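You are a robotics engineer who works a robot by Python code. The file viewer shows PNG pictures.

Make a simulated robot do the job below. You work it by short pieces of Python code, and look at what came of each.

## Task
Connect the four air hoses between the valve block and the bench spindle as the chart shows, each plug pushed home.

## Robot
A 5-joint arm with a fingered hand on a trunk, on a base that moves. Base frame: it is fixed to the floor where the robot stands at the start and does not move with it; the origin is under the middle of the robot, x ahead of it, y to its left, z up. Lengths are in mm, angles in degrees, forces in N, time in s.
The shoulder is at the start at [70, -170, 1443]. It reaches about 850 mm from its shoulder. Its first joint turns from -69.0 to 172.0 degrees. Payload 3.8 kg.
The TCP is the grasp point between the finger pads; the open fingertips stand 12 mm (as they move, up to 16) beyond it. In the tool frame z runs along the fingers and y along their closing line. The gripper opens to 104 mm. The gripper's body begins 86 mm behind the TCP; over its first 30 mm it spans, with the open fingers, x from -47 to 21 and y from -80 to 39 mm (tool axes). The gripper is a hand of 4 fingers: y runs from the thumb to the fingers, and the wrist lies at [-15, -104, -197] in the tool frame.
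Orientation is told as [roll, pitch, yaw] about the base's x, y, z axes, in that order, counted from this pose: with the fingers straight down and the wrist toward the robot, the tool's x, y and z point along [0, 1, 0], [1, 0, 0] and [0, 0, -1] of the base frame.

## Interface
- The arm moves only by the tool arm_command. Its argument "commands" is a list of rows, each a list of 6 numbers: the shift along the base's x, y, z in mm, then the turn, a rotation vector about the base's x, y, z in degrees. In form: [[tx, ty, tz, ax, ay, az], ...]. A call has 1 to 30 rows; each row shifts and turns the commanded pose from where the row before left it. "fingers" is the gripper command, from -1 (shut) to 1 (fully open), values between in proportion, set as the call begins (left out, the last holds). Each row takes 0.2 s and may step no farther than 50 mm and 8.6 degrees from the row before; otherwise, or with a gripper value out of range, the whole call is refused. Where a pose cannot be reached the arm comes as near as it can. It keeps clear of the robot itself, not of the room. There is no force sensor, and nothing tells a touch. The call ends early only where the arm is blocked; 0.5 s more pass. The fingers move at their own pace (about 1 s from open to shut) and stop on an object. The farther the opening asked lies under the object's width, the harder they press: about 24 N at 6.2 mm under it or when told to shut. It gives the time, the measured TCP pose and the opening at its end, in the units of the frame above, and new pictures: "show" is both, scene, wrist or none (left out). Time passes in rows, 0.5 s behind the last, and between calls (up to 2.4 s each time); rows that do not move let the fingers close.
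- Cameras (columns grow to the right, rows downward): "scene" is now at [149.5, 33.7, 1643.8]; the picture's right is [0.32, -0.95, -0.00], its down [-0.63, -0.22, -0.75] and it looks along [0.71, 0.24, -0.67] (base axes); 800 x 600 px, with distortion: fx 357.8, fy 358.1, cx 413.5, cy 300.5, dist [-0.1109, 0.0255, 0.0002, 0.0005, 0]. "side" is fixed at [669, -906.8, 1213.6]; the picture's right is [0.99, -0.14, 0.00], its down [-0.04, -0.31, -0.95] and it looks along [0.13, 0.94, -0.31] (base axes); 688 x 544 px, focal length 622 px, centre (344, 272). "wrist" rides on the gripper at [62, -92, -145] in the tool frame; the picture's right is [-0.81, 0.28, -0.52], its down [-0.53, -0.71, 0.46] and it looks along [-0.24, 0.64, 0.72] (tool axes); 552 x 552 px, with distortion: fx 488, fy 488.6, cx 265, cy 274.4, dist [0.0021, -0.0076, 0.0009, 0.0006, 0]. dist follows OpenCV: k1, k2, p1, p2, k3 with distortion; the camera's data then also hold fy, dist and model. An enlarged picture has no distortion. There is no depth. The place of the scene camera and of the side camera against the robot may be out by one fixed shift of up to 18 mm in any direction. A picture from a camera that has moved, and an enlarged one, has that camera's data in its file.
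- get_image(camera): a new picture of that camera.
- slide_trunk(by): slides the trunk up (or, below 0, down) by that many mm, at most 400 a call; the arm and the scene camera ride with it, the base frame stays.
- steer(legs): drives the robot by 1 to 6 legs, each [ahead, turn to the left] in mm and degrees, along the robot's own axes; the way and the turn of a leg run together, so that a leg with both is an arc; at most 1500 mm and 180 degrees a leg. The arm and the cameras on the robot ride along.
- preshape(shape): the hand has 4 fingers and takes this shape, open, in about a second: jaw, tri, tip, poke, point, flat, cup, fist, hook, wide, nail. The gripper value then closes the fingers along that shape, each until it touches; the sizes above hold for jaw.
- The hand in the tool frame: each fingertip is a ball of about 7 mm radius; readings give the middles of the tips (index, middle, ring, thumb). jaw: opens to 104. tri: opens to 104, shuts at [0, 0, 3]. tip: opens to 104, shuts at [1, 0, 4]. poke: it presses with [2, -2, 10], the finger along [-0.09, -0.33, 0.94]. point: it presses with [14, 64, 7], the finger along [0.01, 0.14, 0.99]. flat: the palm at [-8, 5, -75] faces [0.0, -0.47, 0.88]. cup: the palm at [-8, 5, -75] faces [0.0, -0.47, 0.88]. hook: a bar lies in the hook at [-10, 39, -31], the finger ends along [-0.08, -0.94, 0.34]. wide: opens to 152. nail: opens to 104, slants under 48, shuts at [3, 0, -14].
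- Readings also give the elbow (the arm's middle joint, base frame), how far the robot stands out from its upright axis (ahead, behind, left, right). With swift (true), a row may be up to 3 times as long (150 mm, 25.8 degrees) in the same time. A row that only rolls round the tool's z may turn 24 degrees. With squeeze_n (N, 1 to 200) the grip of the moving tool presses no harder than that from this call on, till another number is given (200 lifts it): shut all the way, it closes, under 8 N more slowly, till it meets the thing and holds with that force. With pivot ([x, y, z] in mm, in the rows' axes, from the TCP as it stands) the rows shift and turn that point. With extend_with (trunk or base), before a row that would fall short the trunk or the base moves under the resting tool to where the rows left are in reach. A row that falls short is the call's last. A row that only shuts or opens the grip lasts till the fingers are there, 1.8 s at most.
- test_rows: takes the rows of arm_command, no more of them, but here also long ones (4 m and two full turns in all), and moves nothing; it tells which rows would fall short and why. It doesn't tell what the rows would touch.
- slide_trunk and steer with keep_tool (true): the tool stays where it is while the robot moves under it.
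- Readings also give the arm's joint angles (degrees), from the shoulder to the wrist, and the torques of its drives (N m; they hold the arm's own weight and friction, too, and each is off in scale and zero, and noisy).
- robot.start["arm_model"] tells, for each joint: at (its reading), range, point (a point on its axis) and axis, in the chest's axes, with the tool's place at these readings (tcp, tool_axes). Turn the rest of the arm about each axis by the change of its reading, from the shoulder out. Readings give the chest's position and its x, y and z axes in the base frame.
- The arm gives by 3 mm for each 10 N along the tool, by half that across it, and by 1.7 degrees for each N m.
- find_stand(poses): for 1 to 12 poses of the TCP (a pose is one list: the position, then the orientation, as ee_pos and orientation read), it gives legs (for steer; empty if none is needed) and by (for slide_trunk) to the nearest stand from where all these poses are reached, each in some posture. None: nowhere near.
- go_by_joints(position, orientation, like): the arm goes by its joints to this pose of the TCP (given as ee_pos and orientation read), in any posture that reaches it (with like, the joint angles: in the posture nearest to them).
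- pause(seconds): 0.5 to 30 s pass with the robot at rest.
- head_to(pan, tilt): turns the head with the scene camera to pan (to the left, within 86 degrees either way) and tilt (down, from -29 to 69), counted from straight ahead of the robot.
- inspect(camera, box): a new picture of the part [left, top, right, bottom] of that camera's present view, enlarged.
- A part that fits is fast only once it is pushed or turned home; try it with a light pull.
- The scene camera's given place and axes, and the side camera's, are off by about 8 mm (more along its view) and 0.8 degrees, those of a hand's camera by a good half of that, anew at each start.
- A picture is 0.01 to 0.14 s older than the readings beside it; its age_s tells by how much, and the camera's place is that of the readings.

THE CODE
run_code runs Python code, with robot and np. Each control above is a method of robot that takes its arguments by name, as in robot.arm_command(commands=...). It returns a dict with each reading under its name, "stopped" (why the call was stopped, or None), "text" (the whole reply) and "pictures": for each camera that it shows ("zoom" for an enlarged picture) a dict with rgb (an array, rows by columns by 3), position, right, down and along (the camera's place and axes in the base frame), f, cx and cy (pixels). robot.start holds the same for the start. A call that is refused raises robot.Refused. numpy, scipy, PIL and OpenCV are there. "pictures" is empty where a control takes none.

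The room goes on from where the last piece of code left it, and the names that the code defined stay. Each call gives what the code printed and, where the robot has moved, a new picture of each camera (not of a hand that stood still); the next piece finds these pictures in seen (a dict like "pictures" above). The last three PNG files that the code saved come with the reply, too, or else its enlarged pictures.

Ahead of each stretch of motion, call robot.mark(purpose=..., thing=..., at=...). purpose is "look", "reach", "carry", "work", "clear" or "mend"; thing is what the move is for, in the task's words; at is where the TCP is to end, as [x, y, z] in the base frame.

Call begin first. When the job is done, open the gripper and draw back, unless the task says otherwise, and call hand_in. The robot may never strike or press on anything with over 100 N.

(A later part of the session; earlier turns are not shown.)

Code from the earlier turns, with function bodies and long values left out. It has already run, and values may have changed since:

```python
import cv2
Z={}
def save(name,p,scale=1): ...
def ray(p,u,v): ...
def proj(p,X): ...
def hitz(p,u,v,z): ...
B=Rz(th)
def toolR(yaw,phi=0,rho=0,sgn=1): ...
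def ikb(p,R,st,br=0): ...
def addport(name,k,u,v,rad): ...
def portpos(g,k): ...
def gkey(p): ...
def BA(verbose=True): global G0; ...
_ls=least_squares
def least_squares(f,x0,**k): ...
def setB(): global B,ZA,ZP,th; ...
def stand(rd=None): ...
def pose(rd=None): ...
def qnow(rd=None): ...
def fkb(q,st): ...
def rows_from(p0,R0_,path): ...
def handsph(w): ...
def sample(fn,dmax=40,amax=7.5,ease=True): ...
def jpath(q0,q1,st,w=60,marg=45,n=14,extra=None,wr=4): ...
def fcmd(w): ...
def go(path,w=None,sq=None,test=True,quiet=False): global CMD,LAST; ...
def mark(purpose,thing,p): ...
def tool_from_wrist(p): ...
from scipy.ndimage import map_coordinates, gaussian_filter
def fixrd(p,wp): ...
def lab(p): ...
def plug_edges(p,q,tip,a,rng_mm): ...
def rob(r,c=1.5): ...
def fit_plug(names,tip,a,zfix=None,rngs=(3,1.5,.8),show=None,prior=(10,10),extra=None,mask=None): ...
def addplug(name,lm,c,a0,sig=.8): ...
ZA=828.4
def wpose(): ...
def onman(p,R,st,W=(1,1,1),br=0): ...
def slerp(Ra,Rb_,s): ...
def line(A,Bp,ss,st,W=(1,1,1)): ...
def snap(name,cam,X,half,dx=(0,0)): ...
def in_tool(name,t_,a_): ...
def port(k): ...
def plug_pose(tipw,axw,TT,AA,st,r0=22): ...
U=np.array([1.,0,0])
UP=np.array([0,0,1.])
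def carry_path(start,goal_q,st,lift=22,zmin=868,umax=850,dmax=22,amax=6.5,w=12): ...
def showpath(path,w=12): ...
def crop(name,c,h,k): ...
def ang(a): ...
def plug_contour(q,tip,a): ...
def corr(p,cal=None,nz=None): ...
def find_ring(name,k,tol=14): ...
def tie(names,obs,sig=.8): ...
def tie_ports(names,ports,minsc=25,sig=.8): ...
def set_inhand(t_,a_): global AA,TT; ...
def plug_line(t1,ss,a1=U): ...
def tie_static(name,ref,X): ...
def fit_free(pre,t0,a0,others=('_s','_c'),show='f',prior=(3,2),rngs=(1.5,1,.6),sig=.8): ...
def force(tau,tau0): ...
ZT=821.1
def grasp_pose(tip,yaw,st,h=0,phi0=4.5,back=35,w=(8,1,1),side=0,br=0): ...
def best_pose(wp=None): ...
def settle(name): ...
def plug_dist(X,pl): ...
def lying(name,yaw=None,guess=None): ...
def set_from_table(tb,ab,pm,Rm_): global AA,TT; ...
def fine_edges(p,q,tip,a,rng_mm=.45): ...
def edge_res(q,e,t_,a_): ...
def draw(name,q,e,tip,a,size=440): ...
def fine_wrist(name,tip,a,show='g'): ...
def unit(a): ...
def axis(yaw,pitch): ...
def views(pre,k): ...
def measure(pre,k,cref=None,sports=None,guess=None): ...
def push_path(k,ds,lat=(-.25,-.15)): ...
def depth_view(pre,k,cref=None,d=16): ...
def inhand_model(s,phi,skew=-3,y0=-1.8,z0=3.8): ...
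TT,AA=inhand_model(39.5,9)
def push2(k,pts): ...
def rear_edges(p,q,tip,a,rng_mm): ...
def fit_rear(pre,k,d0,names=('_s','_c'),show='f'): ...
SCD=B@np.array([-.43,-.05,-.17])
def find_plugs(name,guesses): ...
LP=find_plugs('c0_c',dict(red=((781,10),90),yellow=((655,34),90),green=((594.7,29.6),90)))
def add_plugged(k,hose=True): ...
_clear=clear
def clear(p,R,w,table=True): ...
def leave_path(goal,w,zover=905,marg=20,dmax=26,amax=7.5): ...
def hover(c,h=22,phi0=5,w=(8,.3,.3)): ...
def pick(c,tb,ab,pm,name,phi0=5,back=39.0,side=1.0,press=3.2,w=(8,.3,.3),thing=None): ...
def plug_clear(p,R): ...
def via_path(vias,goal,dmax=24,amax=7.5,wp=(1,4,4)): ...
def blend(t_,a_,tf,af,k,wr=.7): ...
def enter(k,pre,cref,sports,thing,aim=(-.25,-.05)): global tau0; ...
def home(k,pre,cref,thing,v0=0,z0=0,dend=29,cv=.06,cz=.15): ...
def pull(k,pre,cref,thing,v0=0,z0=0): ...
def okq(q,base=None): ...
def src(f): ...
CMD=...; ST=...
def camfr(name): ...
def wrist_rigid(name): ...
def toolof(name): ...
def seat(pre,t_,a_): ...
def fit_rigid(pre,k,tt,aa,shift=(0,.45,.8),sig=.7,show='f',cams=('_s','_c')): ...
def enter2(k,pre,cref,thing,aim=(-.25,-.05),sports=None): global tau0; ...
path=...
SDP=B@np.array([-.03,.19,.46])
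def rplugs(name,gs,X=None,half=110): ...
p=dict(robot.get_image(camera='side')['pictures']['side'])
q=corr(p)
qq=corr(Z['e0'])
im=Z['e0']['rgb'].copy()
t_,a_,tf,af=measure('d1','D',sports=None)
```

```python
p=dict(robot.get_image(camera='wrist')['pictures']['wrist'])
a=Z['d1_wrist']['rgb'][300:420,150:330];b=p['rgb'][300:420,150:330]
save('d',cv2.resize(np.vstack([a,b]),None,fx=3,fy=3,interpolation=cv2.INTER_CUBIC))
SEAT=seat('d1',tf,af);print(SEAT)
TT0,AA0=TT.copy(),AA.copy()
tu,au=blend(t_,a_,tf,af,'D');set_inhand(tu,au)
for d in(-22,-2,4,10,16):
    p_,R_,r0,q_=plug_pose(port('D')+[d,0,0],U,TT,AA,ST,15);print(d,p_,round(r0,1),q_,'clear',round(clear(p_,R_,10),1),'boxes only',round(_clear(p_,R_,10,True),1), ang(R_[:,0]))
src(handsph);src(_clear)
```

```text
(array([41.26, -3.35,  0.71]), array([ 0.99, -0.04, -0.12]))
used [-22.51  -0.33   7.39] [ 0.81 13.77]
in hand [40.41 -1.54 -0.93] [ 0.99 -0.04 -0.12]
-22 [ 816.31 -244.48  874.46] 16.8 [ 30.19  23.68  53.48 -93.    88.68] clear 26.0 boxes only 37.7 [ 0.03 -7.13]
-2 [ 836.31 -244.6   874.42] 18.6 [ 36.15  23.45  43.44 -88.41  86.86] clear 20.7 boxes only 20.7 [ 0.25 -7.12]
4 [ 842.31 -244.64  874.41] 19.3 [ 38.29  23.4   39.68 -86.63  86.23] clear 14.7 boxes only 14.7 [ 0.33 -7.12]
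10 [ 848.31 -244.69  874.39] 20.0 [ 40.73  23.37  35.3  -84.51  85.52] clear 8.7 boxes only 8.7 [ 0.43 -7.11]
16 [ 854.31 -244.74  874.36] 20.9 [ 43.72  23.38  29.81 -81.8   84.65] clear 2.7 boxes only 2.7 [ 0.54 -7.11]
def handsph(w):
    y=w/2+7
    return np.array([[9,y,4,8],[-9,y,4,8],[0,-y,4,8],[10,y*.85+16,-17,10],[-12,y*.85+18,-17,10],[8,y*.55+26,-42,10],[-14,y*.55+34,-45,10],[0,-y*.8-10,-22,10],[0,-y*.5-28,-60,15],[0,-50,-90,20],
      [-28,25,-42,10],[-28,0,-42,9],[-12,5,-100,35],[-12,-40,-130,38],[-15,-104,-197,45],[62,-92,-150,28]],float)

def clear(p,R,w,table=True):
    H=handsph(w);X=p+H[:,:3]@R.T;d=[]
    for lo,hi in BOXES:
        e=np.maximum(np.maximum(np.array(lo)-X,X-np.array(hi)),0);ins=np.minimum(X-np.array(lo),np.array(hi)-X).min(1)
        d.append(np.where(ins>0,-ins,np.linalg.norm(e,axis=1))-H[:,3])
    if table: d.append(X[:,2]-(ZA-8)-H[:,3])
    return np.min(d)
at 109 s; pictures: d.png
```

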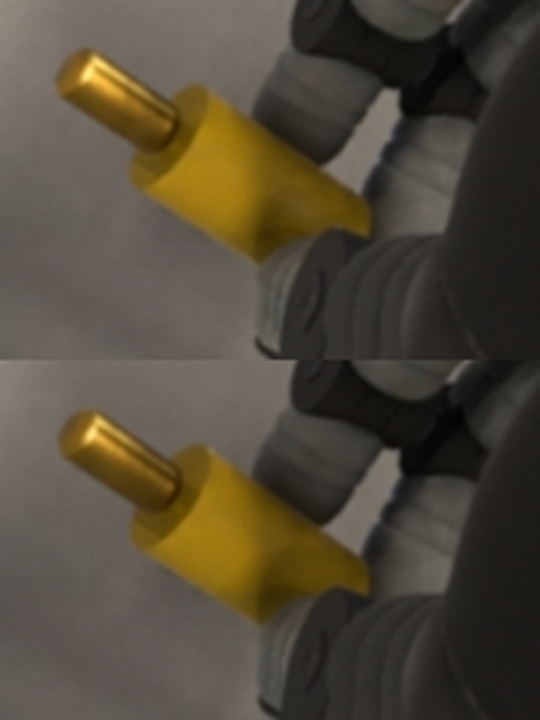

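```python
views('d1b','D')
t_,a_,tf,af=measure('d1b','D',cref='d1_c',sports=None,guess=(t_,a_))
print(seat('d1b',tf,af));print([ (n,Z[n].get('age_s')) for n in ('d1_w6','d1_wrist','d1b_w6')])
r=robot.get_image(camera='wrist');print(r.keys());print(r['text'][:900])
```

```text
static d1b_c 264 of 290 [-0.65 -0.29 -0.27]
  n [52, 6, 17] wrist shift [-0.27 -0.67  0.68] sd [0.56 0.27 0.5  0.24 0.59]
three views [-22.34  -0.74  10.3 ] [ 0.43 18.82]
  fine n 100 med 0.016 sd [0.02 0.07 0.21 0.07 0.14]
rim fit     [-22.25  -0.43  11.25] [ 0.65 19.37]
in hand [40.78 -3.23 -1.  ] [ 0.98 -0.05 -0.2 ] at x=0 [ 0.   -1.07  7.53]
(array([40.98, -3.7 , -1.91]), array([ 0.98, -0.06, -0.21]))
[('d1_w6', 0.107), ('d1_wrist', 0.086), ('d1b_w6', 0.094)]
dict_keys(['stopped', 'text', 'taken', 'pictures'])
taken
at 109 s; pictures: f.png, g.png
```

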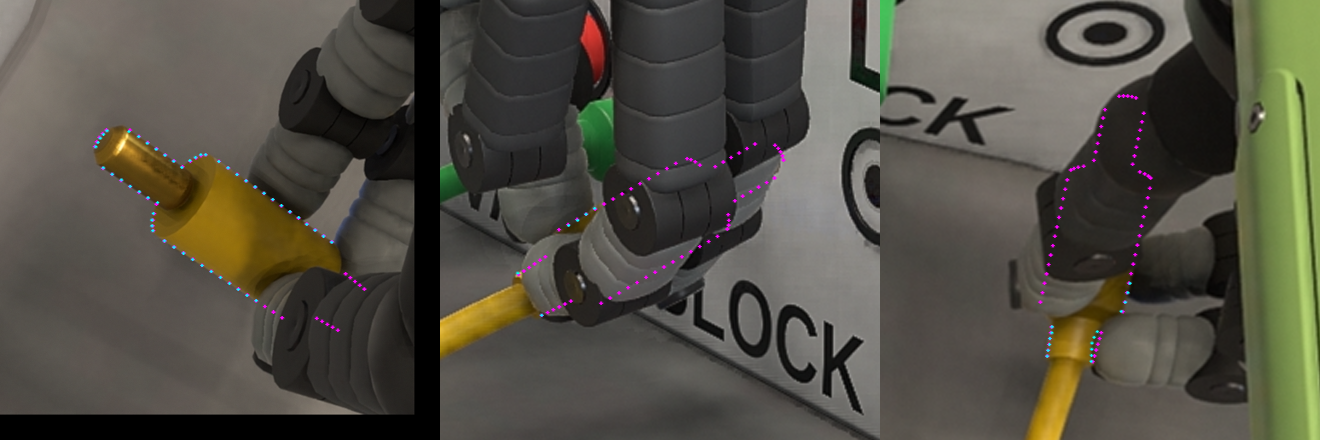

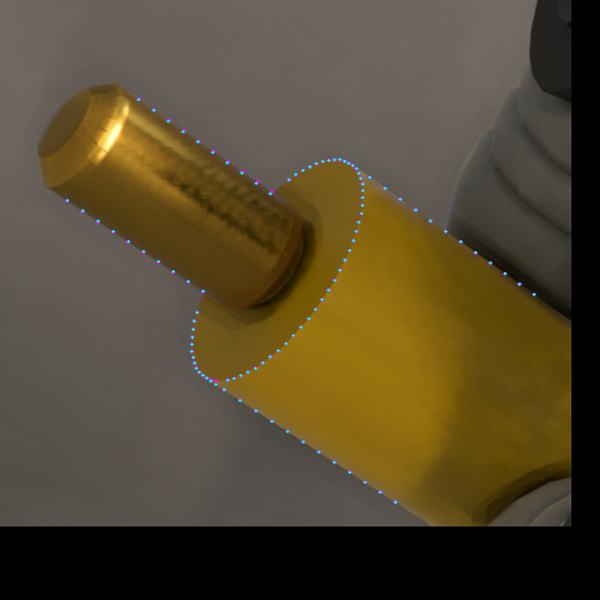

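```python
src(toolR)
for dz in(0,-40,-80):
  st=ST+[0,0,0,dz];print('trunk',dz)
  for u_,v_ in[(820,-247),(820,-290),(820,-330),(790,-290),(760,-290)]:
    row=[]
    for yw in(-45,-30,-15,0,15,30,45):
        f=lambda x:[ikb(np.array([u_,v_,833.]),toolR(yw,7,x[0]),st)[1]]
        try:
            s=_ls(f,[10.]);q_,res=ikb(np.array([u_,v_,833.]),toolR(yw,7,s.x[0]),st)
            row.append('%5.1f(%3.0f)'%(s.x[0],q_[2]) if abs(res)<.1 else '    x     ')
        except Exception as e: row.append('    x     ')
    print(u_,v_,' '.join(row))
# hoses on the bench from the wrist and side pictures
snap('h0','side',np.array([760,-280,ZA]),160);Z['h0']['dpos']=SDP;qq=corr(Z['h0']);im=Z['h0']['rgb'].copy()
for u_ in range(600,880,20):
    for v_ in range(-420,-140,20):
        uv=proj(qq,B@np.array([u_,v_,ZT+3]))[0];cv2.circle(im,tuple(np.round(uv).astype(int)),2 if (u_%100==0 or v_%100==0) else 1,(255,255,255) if (u_%100==0 or v_%100==0) else (0,255,255),-1)
save('d',im)
```

```text
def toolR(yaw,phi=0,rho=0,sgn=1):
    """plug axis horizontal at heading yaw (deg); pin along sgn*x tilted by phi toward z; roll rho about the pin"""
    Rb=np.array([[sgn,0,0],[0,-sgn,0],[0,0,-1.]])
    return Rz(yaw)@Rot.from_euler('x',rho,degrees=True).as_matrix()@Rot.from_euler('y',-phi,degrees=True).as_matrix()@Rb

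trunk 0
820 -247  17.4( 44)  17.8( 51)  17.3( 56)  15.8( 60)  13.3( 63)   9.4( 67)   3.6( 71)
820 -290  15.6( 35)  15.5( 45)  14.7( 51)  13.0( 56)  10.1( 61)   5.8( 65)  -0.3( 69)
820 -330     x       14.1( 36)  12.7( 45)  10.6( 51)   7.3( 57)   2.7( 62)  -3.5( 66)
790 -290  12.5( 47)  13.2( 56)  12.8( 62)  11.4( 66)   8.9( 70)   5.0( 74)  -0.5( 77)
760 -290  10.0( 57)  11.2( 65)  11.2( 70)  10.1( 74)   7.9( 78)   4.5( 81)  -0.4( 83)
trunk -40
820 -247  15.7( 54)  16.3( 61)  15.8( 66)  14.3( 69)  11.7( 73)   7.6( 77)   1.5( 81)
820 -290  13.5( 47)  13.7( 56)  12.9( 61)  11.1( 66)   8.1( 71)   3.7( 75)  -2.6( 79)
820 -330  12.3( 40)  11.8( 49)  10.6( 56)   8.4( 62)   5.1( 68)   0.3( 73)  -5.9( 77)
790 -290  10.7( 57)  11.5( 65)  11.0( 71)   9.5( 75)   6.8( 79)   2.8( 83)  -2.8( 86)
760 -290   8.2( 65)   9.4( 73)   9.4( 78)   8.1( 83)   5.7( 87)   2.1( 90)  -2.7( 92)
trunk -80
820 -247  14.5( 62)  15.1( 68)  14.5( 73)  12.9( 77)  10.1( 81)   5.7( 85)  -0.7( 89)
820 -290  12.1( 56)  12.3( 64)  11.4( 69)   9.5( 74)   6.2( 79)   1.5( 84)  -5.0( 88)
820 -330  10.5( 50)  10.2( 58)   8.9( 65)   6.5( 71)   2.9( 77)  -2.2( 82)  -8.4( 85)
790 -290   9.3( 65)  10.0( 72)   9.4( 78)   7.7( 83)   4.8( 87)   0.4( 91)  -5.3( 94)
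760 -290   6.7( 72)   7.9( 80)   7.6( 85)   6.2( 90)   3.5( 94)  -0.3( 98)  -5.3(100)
at 109 s; pictures: d.png
```

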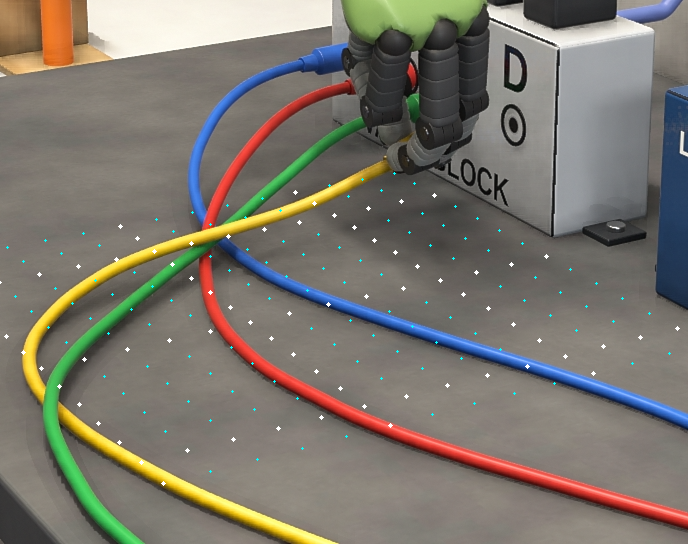

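```python
Pg=np.array([820,-262,833.])
s_=_ls(lambda x:[ikb(Pg,toolR(x[0],6.5,0),ST)[1]],[45.]);yw=s_.x[0];Rg=toolR(yw,6.5,0);print(yw,ikb(Pg,Rg,ST))
off=np.array([.5,-1.3,1.6])
P1=Pg+[0,0,3.2]-off;G1=(P1,onman(P1,Rg,ST))
path=[]
for s,sz in zip([.17,.35,.53,.7,.87,1],[.25,.55,.8,.92,.98,1]):
    p_=CMD[0]+(P1-CMD[0])*np.array([s,min(1,s*1.3),sz]);path.append((p_,onman(p_,slerp(CMD[1],G1[1],s),ST)))
rows=rows_from(*CMD,path)
for (p_,R_),rw in zip(path,rows): 
    tips=np.array([p_+off+R_@np.array(f) for f in([9,11,4],[-10,8,3.2],[0,-13,3.1])])
    print(p_,round(clear(p_+off,R_,12,table=False)),'tips above',tips[:,2]-7-ZT,'turn',round(np.linalg.norm(rw[3:]),1))
print(robot.test_rows(commands=rows)['text'])
```

```text
49.90196725685244 (array([  7.15,  27.19,  71.76, -52.7 ,  58.91]), 3.256887993818641e-12)
[ 816.67 -248.63  862.81] 30 tips above [31.24 30.15 36.14] turn 8.4
[ 817.28 -252.26  851.53] 33 tips above [20.42 18.99 24.41] turn 9.0
[ 817.9  -255.88  842.12] 29 tips above [11.5   9.85 14.43] turn 9.0
[ 818.48 -259.31  837.61] 26 tips above [7.45 5.76 9.26] turn 8.5
[ 819.06 -260.7   835.35] 23 tips above [5.62 4.04 6.32] turn 8.5
[ 819.5 -260.7  834.6] 21 tips above [5.14 3.78 5.02] turn 6.4
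every row is in reach
fingertips at the last pose, as now bent (base frame): [[872.0, 62.0, 834.0], [862.0, 45.0, 832.0], [844.0, 26.0, 899.0], [847.0, 60.0, 834.0]]
at 109 s; pictures: scene, wrist, side
```

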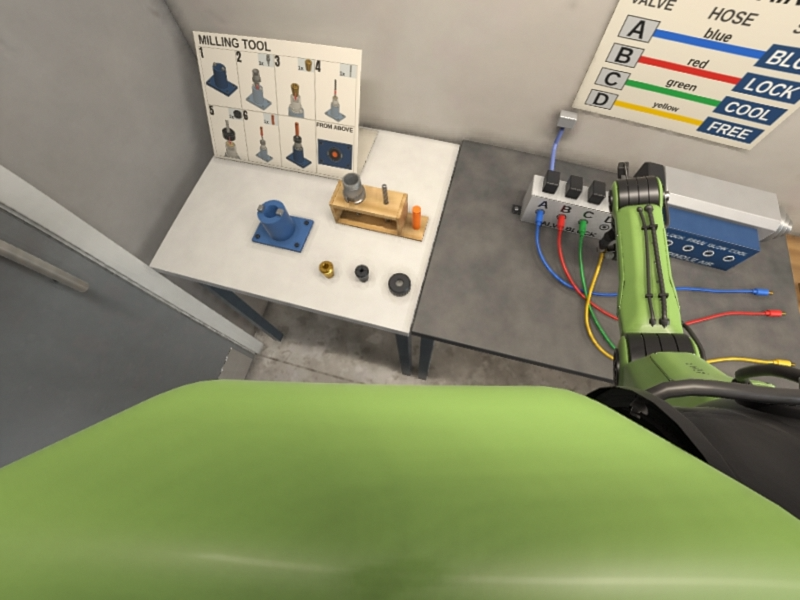

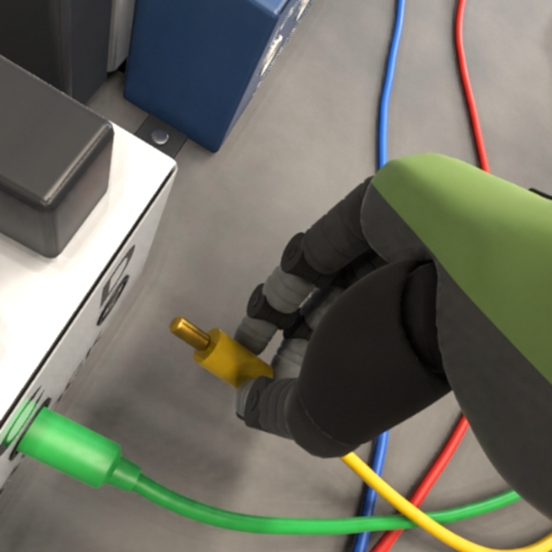

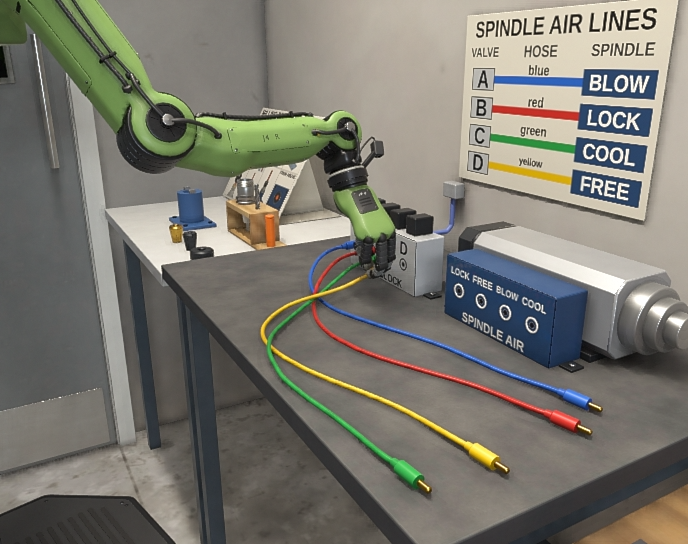

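```python
path=[]
for s,sz in zip([.172,.343,.513,.683,.855,1],[.25,.53,.76,.88,.94,1]):
    p_=CMD[0]+(P1-CMD[0])*np.array([s,min(1,s*1.3),sz]);path.append((p_,onman(p_,slerp(CMD[1],G1[1],s),ST)))
rows=rows_from(*CMD,path);print([round(np.linalg.norm(r_[3:]),2) for r_ in rows]);assert max(np.linalg.norm(r_[3:]) for r_ in rows)<8.6
P2=P1+axis(yw,0)*2-2.8*UP;G2=(P2,onman(P2,Rg,ST))
mark('mend','yellow hose plug, slipping in the fingers: seat it anew on the bench',Pg)
go(path,test=False,quiet=True)
go([G2]*2,w=20,test=False)
snap('y3','wrist',CMD[0]+CMD[1]@np.array([16,0,6]),38)
pm,Rm_=best_pose()
tb2,ab,pm,Rm_=lying('y3',guess=(pm+Rm_@np.array([39,-1,8]),unit(Rm_[:,0]*[1,1,0])))
```

```text
[np.float64(8.52), np.float64(8.54), np.float64(8.52), np.float64(8.51), np.float64(8.56), np.float64(7.17)]
t 111.8 pos [ 821.04 -260.81  833.7 ] err [ 0.25 -1.64  1.9 ] rot err [ 0.08 -0.34 -0.31] w 20.0
  tips [[8.9, 17.5, 4.1], [-8.6, 17.2, 4.2], [-25.4, -7.3, -54.5], [0.0, -17.5, 3.3]] q [  7.3  27.1  72.  -52.8  59.2] tau [8.69 8.14 5.75 0.5  0.03] st [ 230.62   47.71   13.69 1394.5 ]
Traceback (most recent call last):
  File "code116", line 11, in <module>
    tb2,ab,pm,Rm_=lying('y3',guess=(pm+Rm_@np.array([39,-1,8]),unit(Rm_[:,0]*[1,1,0])))
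                  ~~~~~^^^^^^^^^^^^^^^^^^^^^^^^^^^^^^^^^^^^^^^^^^^^^^^^^^^^^^^^^^^^^^^^
  File "code56", line 13, in lying
    t_,a_,inf=fit_plug([name],B@t0,B@a0,zfix=ZA,prior=(5,12),rngs=(6,4,3,1.5,.8),show='f')
              ~~~~~~~~^^^^^^^^^^^^^^^^^^^^^^^^^^^^^^^^^^^^^^^^^^^^^^^^^^^^^^^^^^^^^^^^^^^^
  File "code28", line 43, in fit_plug
    grp={'pin':(P[:,3]==0)&(P[:,0]<16),'body':(P[:,3]==0)&(P[:,0]>16),'rim':(P[:,3]==1)&(P[:,0]>10),'tip':(P[:,3]==1)&(P[:,0]<10)}
                ~^^^^^
IndexError: too many indices for array: array is 1-dimensional, but 2 were indexed
at 112 s; pictures: scene, wrist, side, f.png
```

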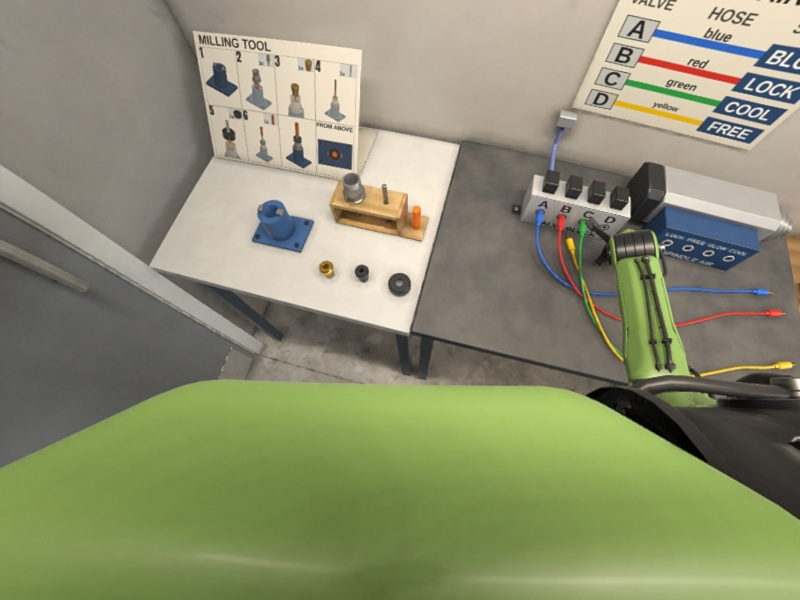

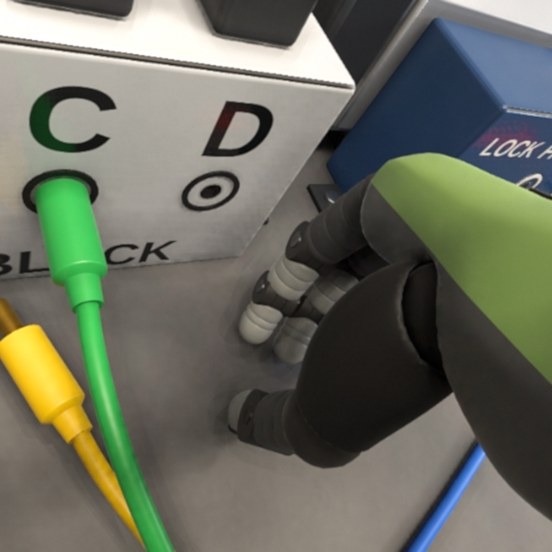

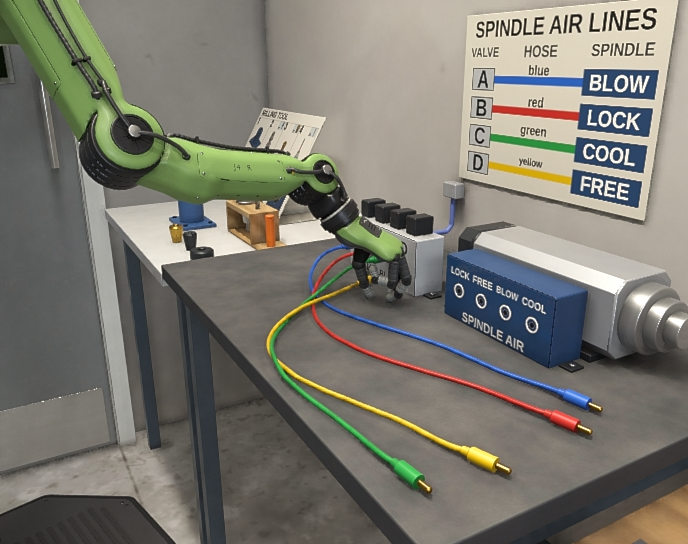

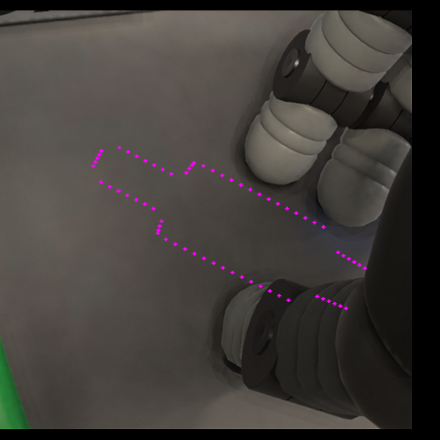

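```python
snap('m0','scene',np.array([770,-200,ZA]),130);Z['m0']['dpos']=SCD
snap('m1','side',np.array([720,-230,ZA+10]),130);Z['m1']['dpos']=SDP
snap('m2','side',np.array([680,-600,ZA]),230);Z['m2']['dpos']=SDP
```

```text
at 112 s; pictures: 601_zoom.png, 604_zoom.png, 607_zoom.png
```

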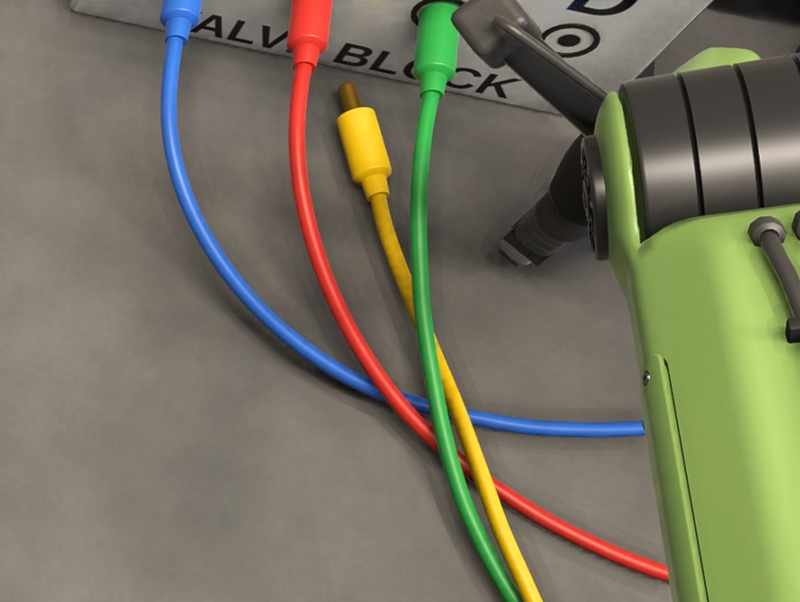

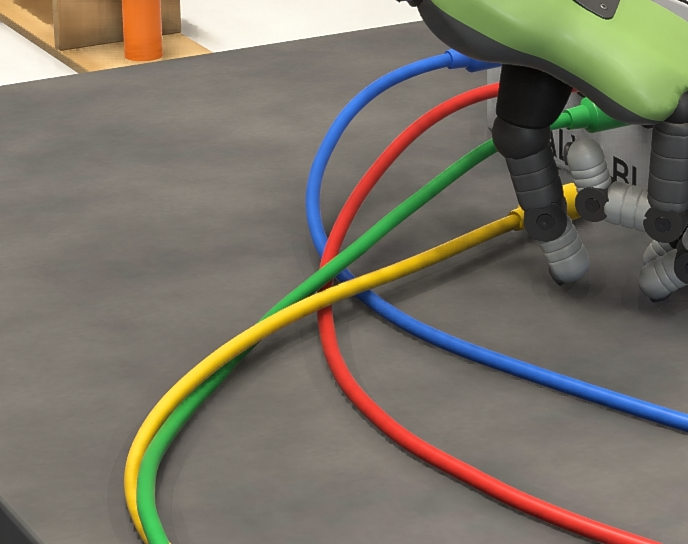

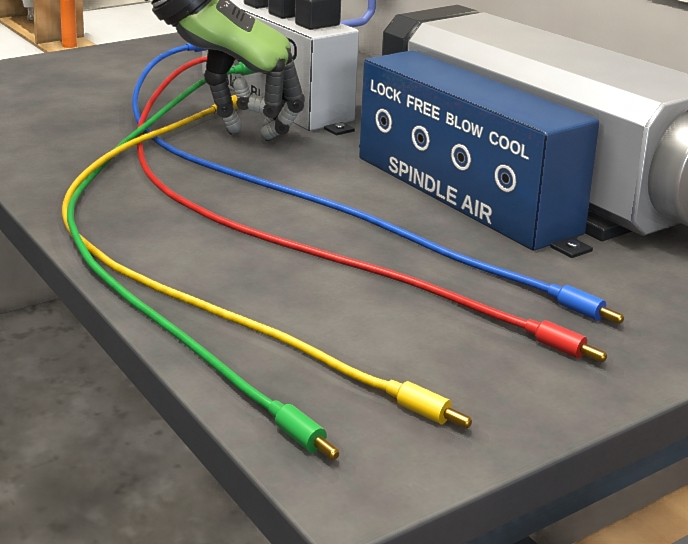

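```python
from scipy.ndimage import distance_transform_edt as edt, maximum_filter
HUE=dict(yellow=(18,32),green=(55,80),red=(174,186),blue=(103,115))
def cmask(im,c):
    h=cv2.cvtColor(im,cv2.COLOR_RGB2HSV).astype(int);lo,hi=HUE[c];H_=h[...,0].copy()
    if c=='red': H_[H_<20]+=180
    m=(H_>=lo)&(H_<=hi)&(h[...,1]>140)&(h[...,2]>50)
    return cv2.morphologyEx(m.astype(np.uint8),cv2.MORPH_CLOSE,np.ones((3,3),np.uint8))>0
def skel(m,rmin=1.5):
    d=gaussian_filter(edt(m),.8);r=np.zeros_like(m)
    for dy,dx in((0,1),(1,0)):
        r|=(d>=np.roll(d,(dy,dx),(0,1)))&(d>=np.roll(d,(-dy,-dx),(0,1)))&(2*d-np.roll(d,(dy,dx),(0,1))-np.roll(d,(-dy,-dx),(0,1))>.3)
    return r&(d>rmin)
def trace(c,n1,n2,step=14,zr=(822,876)):
    q1,q2=corr(Z[n1]),corr(Z[n2]);s1=skel(cmask(Z[n1]['rgb'],c));D=edt(~skel(cmask(Z[n2]['rgb'],c)));ys,xs=np.nonzero(s1);out=[];used=[]
    for y,x in zip(ys,xs):
        if any(abs(y-a)+abs(x-b)<step for a,b in used[-40:]): continue
        used.append((y,x));o,d=ray(q1,x,y);zs=np.arange(*zr,.5);X=o+np.outer((zs-o[2])/d[2],d);uv=proj(q2,X)
        dd=map_coordinates(D,[uv[:,1],uv[:,0]],order=1,cval=99);j=np.argmin(dd)
        if dd[j]<1.2: out.append(B.T@X[j])
    return np.array(out)
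HO={c:trace(c,'m0','m1',step=26) for c in HUE}
for c in HO: print(c);print(np.round(HO[c]).astype(int).tolist())
print(find_plugs('m0',{'yellow':((865,-160),15)}))
```

```text
yellow
[[854, -178, 832], [850, -183, 824], [818, -191, 831], [809, -194, 830], [801, -197, 830], [792, -200, 830], [784, -204, 830], [776, -207, 830], [767, -210, 830], [755, -219, 832], [747, -222, 832], [739, -225, 832], [731, -228, 833], [723, -231, 832], [716, -234, 834], [708, -238, 834], [701, -240, 834], [694, -243, 834], [687, -247, 833], [680, -250, 833], [673, -254, 833], [667, -257, 832], [661, -261, 832]]
green
[[860, -199, 868], [852, -188, 868], [847, -193, 870], [837, -193, 870], [802, -196, 866], [797, -194, 862], [791, -198, 862], [786, -196, 858], [780, -201, 858], [775, -200, 854], [769, -204, 854], [763, -203, 850], [757, -208, 850], [751, -207, 846], [743, -210, 844], [735, -214, 841], [727, -217, 839], [722, -222, 840], [715, -222, 836], [708, -225, 834], [700, -228, 832], [693, -232, 832], [659, -258, 824]]
red
[[827, -144, 870], [818, -144, 868], [808, -146, 866], [798, -149, 864], [791, -152, 860], [783, -155, 858], [776, -159, 855], [769, -163, 853], [763, -168, 850], [757, -172, 848], [752, -177, 846], [747, -182, 844], [741, -186, 842], [736, -192, 840], [732, -197, 838], [728, -202, 836], [723, -207, 836], [707, -239, 824], [704, -246, 830], [701, -253, 826], [699, -259, 825], [696, -266, 825], [694, -272, 826], [691, -278, 826], [690, -285, 826], [690, -293, 822], [687, -299, 824], [686, -307, 824], [680, -309, 832]]
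blue
[[864, -89, 863], [857, -95, 866], [842, -93, 870], [832, -94, 870], [822, -94, 868], [812, -96, 866], [804, -99, 866], [797, -98, 862], [792, -104, 862], [785, -108, 860], [779, -112, 858], [773, -117, 855], [767, -121, 850], [763, -126, 848], [758, -132, 847], [754, -138, 845], [750, -143, 843], [746, -149, 842], [743, -156, 840], [740, -162, 838], [737, -169, 837], [735, -175, 835], [733, -182, 834], [730, -188, 836], [727, -194, 836], [721, -203, 850], [726, -216, 832], [712, -220, 866], [709, -226, 867], [746, -302, 823], [707, -231, 872], [733, -261, 824], [735, -271, 824], [737, -280, 824], [740, -290, 824]]
yellow [ 868.77 -155.62  828.4 ] [10.98  0.  ] {'n': [34], 'med': 0.5, 'pin': 0.24, 'body': 0.29, 'rim': 0.8, 'tip': -0.04}
{'yellow': (array([ 868.77, -155.62,  828.4 ]), array([0.98, 0.19, 0.  ]))}
at 112 s; pictures: none, as the robot has not moved
```

```python
LP.update(find_plugs('m0',{'yellow':((869,-173),19)}))
def smooth(c,lo,hi):
    P=HO[c];P=P[(P[:,0]>lo)&(P[:,0]<hi)];return np.polyfit(P[:,0]-750,P[:,1],2),np.polyfit(P[:,0]-750,P[:,2],2)
yv,yz=smooth('yellow',690,822);gv,gz=smooth('green',700,805);print(yv,yz,gv,gz)
# check in the wrist picture
p=dict(robot.get_image(camera='wrist')['pictures']['wrist']);p['cam']='wrist';qq=corr(p);im=p['rgb'].copy()
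for cv_,cz_ in((yv,yz),(gv,gz)):
    for u_ in range(730,822,6):
        uv=proj(qq,B@np.array([u_,np.polyval(cv_,u_-750),np.polyval(cz_,u_-750)]))[0];cv2.circle(im,tuple(np.round(uv).astype(int)),2,(255,0,255),-1)
save('d',im)
def pose_rho(p,yaw,phi,st=None,r0=10):
    st=ST if st is None else st
    s=_ls(lambda x:[ikb(p,toolR(yaw,phi,x[0]),st)[1]],[r0]);return toolR(yaw,phi,s.x[0]),s.x[0]
Ph=np.array([750,np.polyval(yv,0),np.polyval(yz,0)]);hy=np.degrees(np.arctan(yv[1]));print(Ph,hy)
Rh,rh=pose_rho(Ph+[0,0,3],hy,2);print(rh,ikb(Ph,Rh,ST))
```

```text
yellow [ 868.26 -174.42  828.4 ] [19.78 -0.01] {'n': [63], 'med': 0.11, 'pin': 0.16, 'body': -0.0, 'rim': -0.11, 'tip': 0.73}
[   0.      0.43 -219.44] [  0.    -0.04 831.46] [  -0.      0.34 -208.55] [  0.     0.32 846.36]
[ 750.   -219.44  831.46] 23.500141477032194
13.157067237088208 (array([  5.5 ,  22.98,  81.42, -80.94,  80.03]), -0.18601013231297658)
at 112 s; pictures: d.png
```

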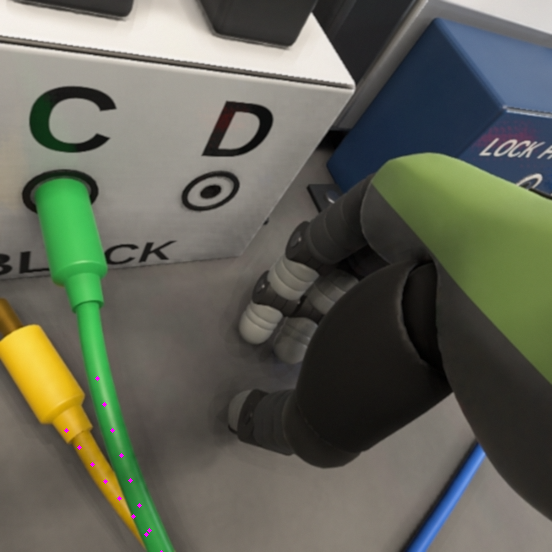

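```python
Ph=np.array([755,np.polyval(yv,5),np.polyval(yz,5)]);nl=axis(hy+90,0);off=np.array([.3,-1.5,1.8])
TH=np.array([0,-17.5,3.3])
def by_thumb(T,yaw,phi=2):
    p_=np.array(T,float)
    for i in range(2):
        R_,r_=pose_rho(p_,yaw,phi);p_=np.array(T,float)-R_@TH-off
    return p_,onman(p_,R_,ST)
def at(l,z): return np.r_[(Ph+l*nl)[:2],z]
c0=CMD[0]+off+CMD[1]@TH;print('thumb now',c0)
Ts=[(c0+[-4,0,6],49),(c0+[-20,3,16],45),(at(-12,850)+[10,0,0],39),(at(-1,847),36),(at(8,843),35),(at(12.5,838),35),(at(13,834.5),35)]
path=[by_thumb(*t) for t in Ts]
for p_,R_ in path:
    tips=np.array([p_+off+R_@np.array(f) for f in([9,17.5,4.1],[-8.6,17.2,4.2],TH)]);print(p_,'tips',np.round(tips,1).tolist())
rows=rows_from(*CMD,path);print([round(np.linalg.norm(r_[3:]),1) for r_ in rows])
mark('mend','yellow hose: pinch it to draw its plug out from under the green hose',path[-1][0])
go(path)
snap('m3','scene',Ph,60);snap('m4','side',Ph,50)
```

```text
thumb now [ 807.92 -249.12  830.38]
[ 816.87 -259.3   836.86] tips [[836.2, -265.2, 833.9], [824.4, -278.3, 833.2], [803.9, -249.1, 836.4]]
[ 800.05 -257.22  846.53] tips [[818.9, -264.4, 843.2], [806.3, -276.6, 842.5], [787.9, -246.1, 846.4]]
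[ 780.59 -240.66  849.15] tips [[798.6, -249.5, 844.9], [784.7, -260.3, 844.2], [769.8, -228.3, 850.0]]
[ 765.47 -231.16  845.63] tips [[783.0, -240.8, 840.9], [768.5, -250.8, 840.2], [755.4, -218.2, 847.0]]
[ 761.63 -223.09  841.26] tips [[778.9, -232.9, 836.2], [764.2, -242.6, 835.5], [751.8, -209.9, 843.0]]
[ 759.84 -218.96  836.07] tips [[777.1, -228.7, 830.8], [762.4, -238.4, 830.2], [750.0, -205.8, 838.0]]
[ 759.64 -218.5   832.51] tips [[776.8, -228.2, 827.2], [762.2, -237.9, 826.5], [749.8, -205.3, 834.5]]
[np.float64(5.6), np.float64(4.1), np.float64(6.8), np.float64(3.4), np.float64(1.6), np.float64(0.6), np.float64(0.2)]
t 113.8 pos [ 761.12 -220.56  835.2 ] err [ 1.49 -2.06  2.69] rot err [ 0.   -0.48 -0.47] w 20.5
  tips [[8.9, 17.5, 4.1], [-8.6, 17.2, 4.2], [-25.4, -7.3, -54.5], [-0.1, -16.4, 2.7]] q [  4.9  23.6  82.1 -75.8  70.4] tau [ 7.78  5.49  4.61  0.12 -0.13] st [ 230.5    47.65   13.69 1394.6 ]
at 114 s; pictures: scene, wrist, side, 613_zoom.png, 616_zoom.png
```

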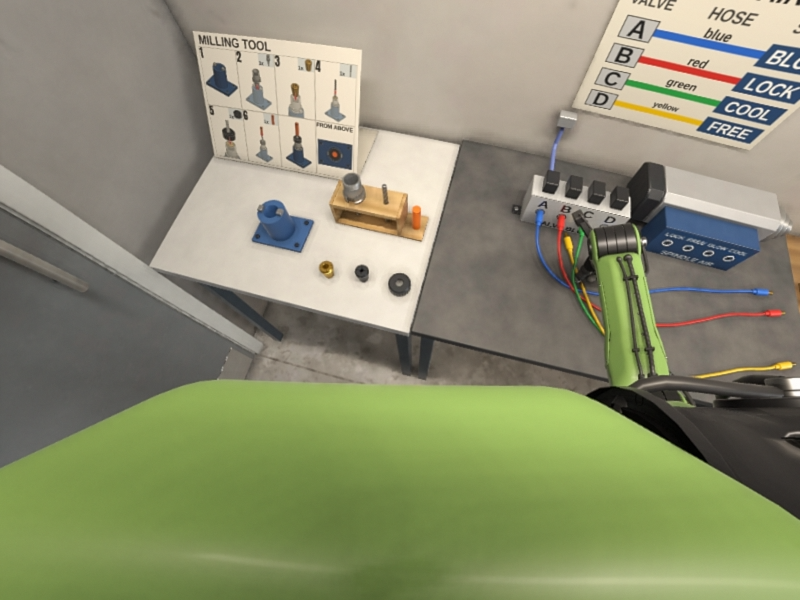

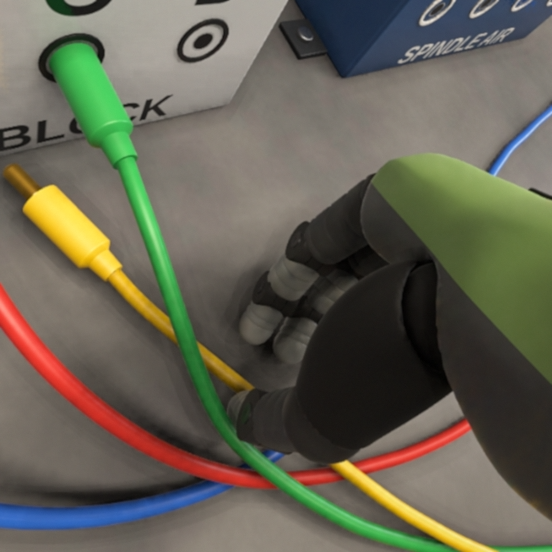

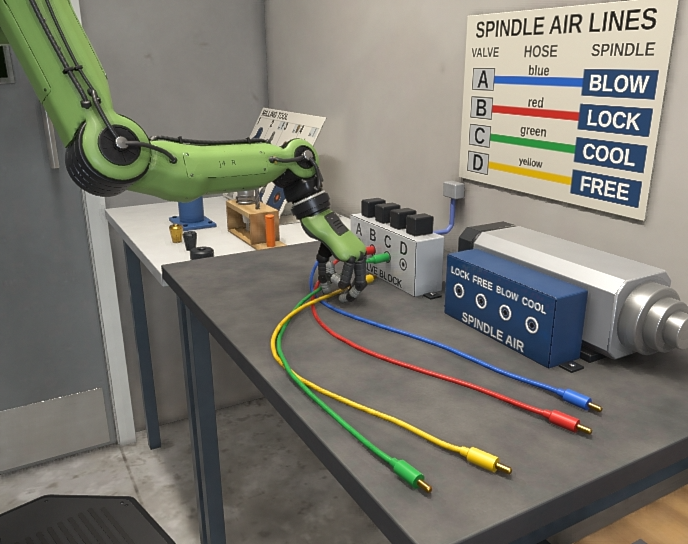

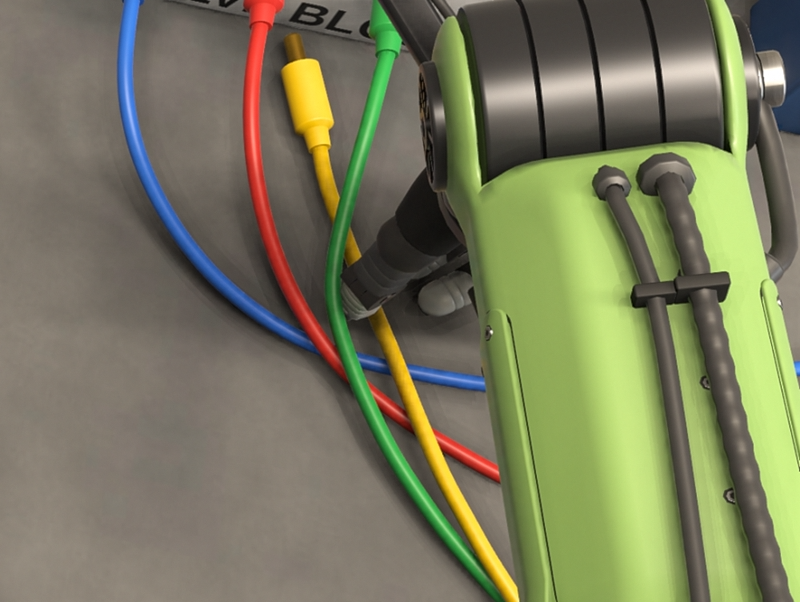

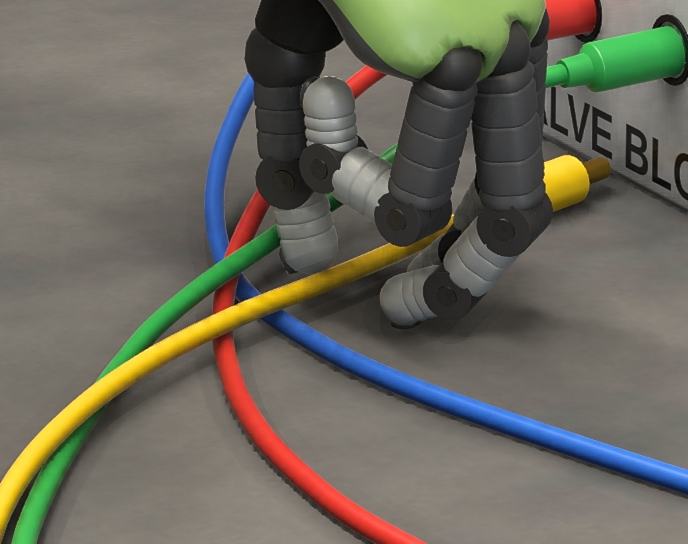

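```python
p2=CMD[0]-2.0*UP
go([(p2,onman(p2,CMD[1],ST))]*4,w=0,sq=6)
snap('m5','side',Ph,45);snap('m6','wrist',CMD[0]+CMD[1]@np.array([10,0,4]),35)
```

```text
t 115.5 pos [ 760.42 -220.71  834.8 ] err [ 0.78 -2.21  4.29] rot err [-0.1  -0.63 -0.41] w 0.3
  tips [[9.7, 3.7, 5.7], [-7.9, 4.6, 5.3], [-25.4, -7.3, -54.5], [0.1, -7.7, 4.6]] q [  4.8  23.6  82.  -75.5  70.4] tau [ 6.52  4.42  4.14 -0.07 -0.08] st [ 229.07   47.57   13.69 1393.4 ]
at 116 s; pictures: scene, wrist, side, 622_zoom.png, 625_zoom.png
```

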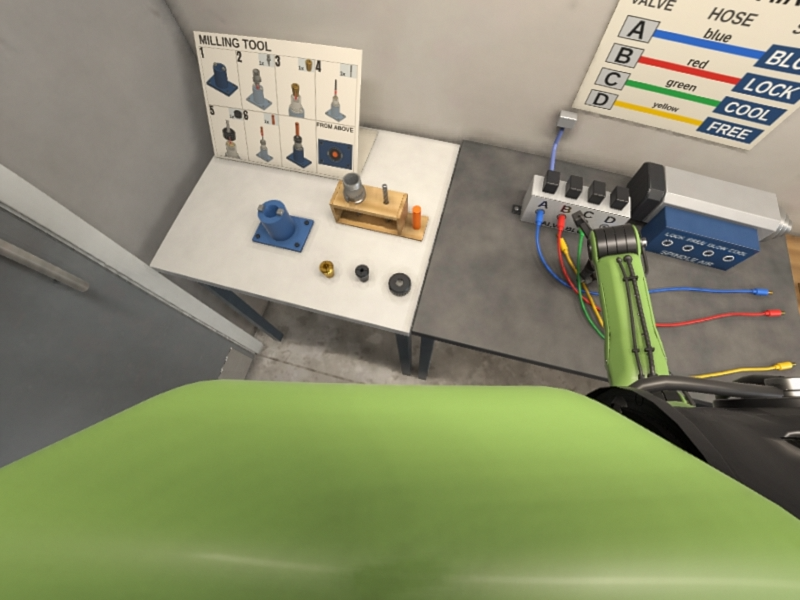

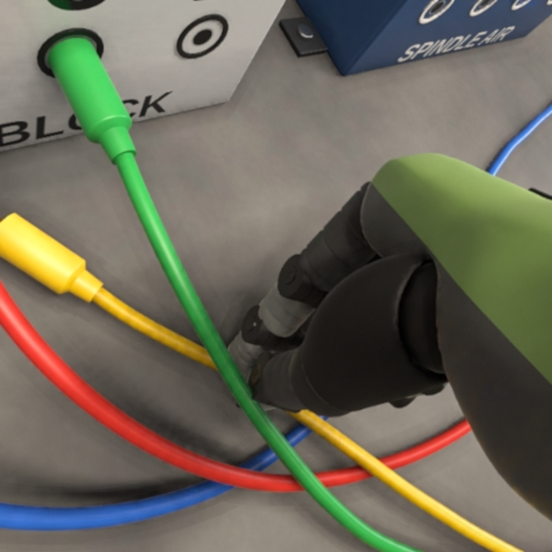

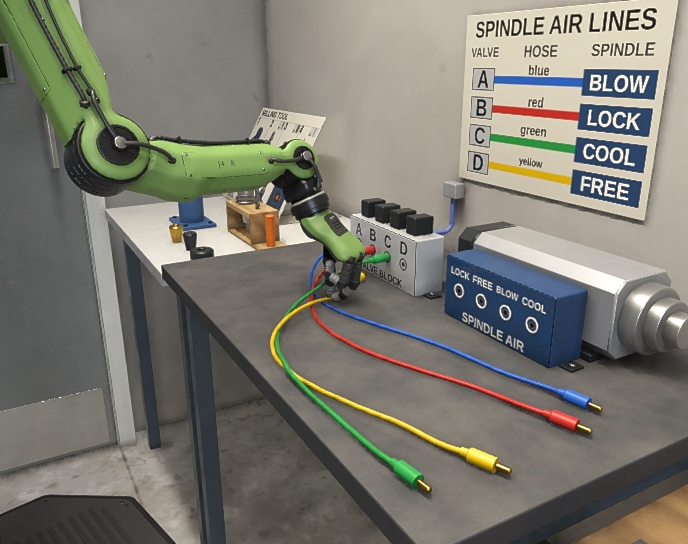

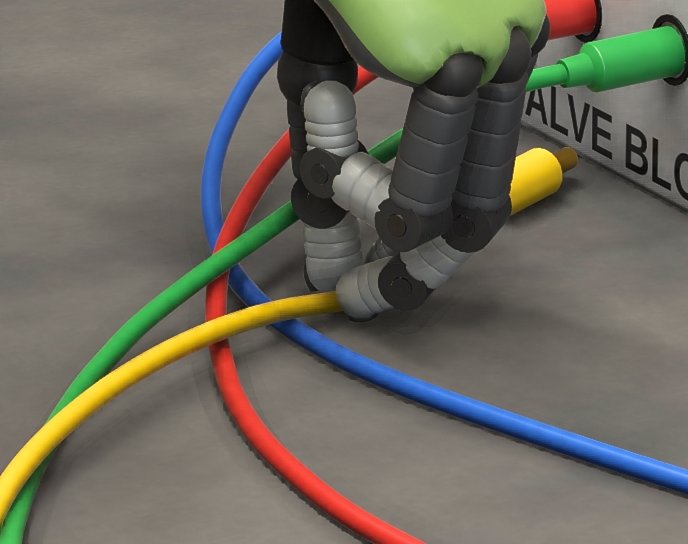

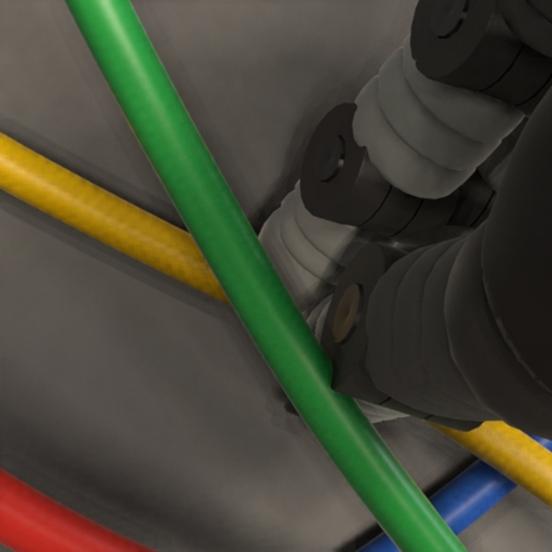

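```python
c0=CMD[0].copy();E_=np.array([767.5,-304,835.5]);path=[]
for s,dz,yw_ in[(.04,6,35),(.2,7,35),(.42,7,35),(.65,7,36),(.86,6,37),(1,5,38)]:
    p_=c0+(E_-c0)*np.array([s,s,0])+dz*UP;path.append((p_,pose_rho(p_,yw_,3)[0]))
print(pose_rho(path[-1][0],38,3)[1])
mark('mend','yellow hose: draw its plug out from under the green hose',path[-1][0])
go(path)
snap('m7','wrist',CMD[0]+CMD[1]@np.array([85,0,10]),60)
```

```text
2.166265713472614
t 117.6 pos [ 768.21 -302.45  837.9 ] err [0.71 1.55 2.39] rot err [ 0.05 -0.34 -0.11] w 0.3
  tips [[9.1, 0.5, 2.8], [-8.7, 3.8, 4.8], [-25.0, -4.3, -65.8], [0.0, -6.4, 4.1]] q [  0.3  31.7  79.4 -63.5  71.4] tau [ 6.58  9.71  4.95  0.22 -0.05] st [ 231.31   47.54   13.7  1392.8 ]
at 118 s; pictures: scene, wrist, side, 630_zoom.png
```

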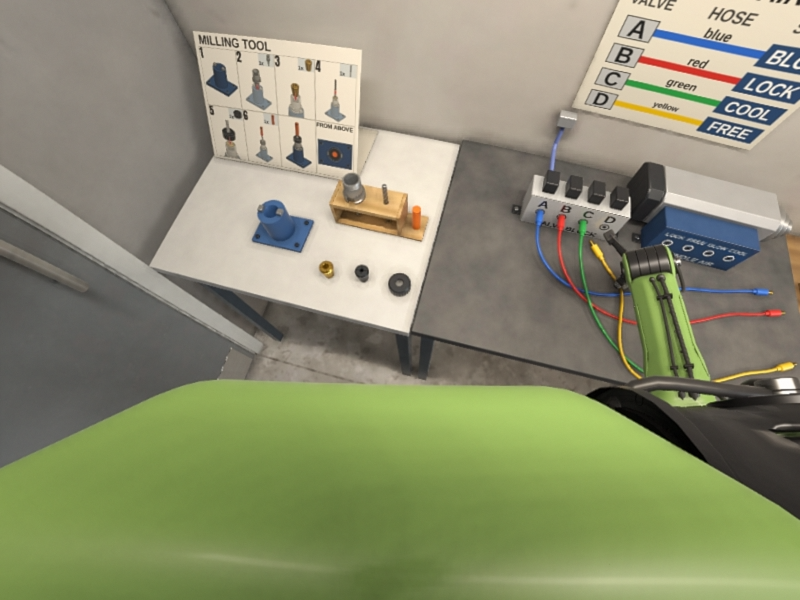

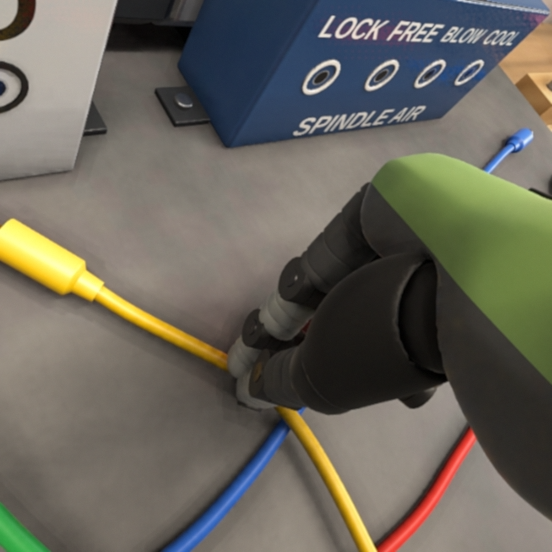

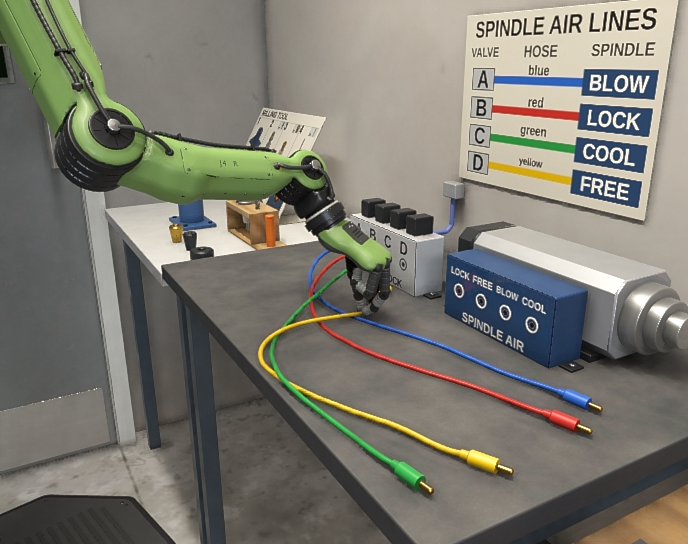

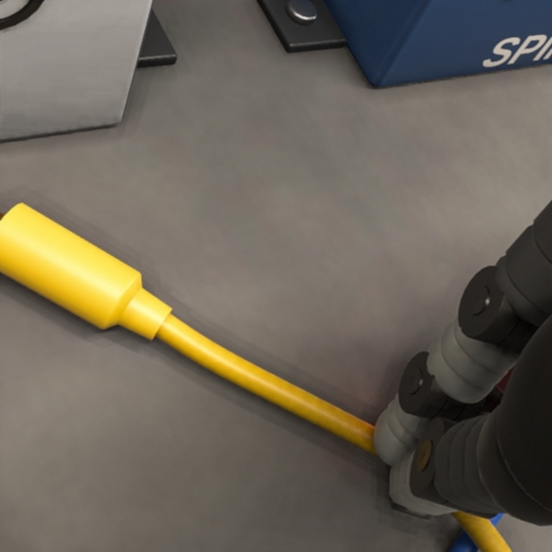

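```python
p2=CMD[0]+np.array([-1,0,-2.5])
mark('mend','yellow hose: let it settle',p2)
go([(p2,onman(p2,CMD[1],ST))]*3,w=32)
snap('m8','scene',np.array([800,-280,ZA]),100)
```

```text
t 118.8 pos [ 765.78 -303.97  835.2 ] err [-0.72  0.03  2.19] rot err [-0.12 -0.29 -0.14] w 33.8
  tips [[8.4, 27.2, 3.5], [-9.8, 22.8, 3.6], [-25.0, -6.8, -55.5], [-0.2, -24.1, 2.5]] q [  0.1  31.6  79.1 -63.1  71.4] tau [ 7.87  8.96  5.1   0.25 -0.03] st [ 231.72   47.49   13.69 1392.8 ]
at 119 s; pictures: scene, wrist, side, 635_zoom.png
```

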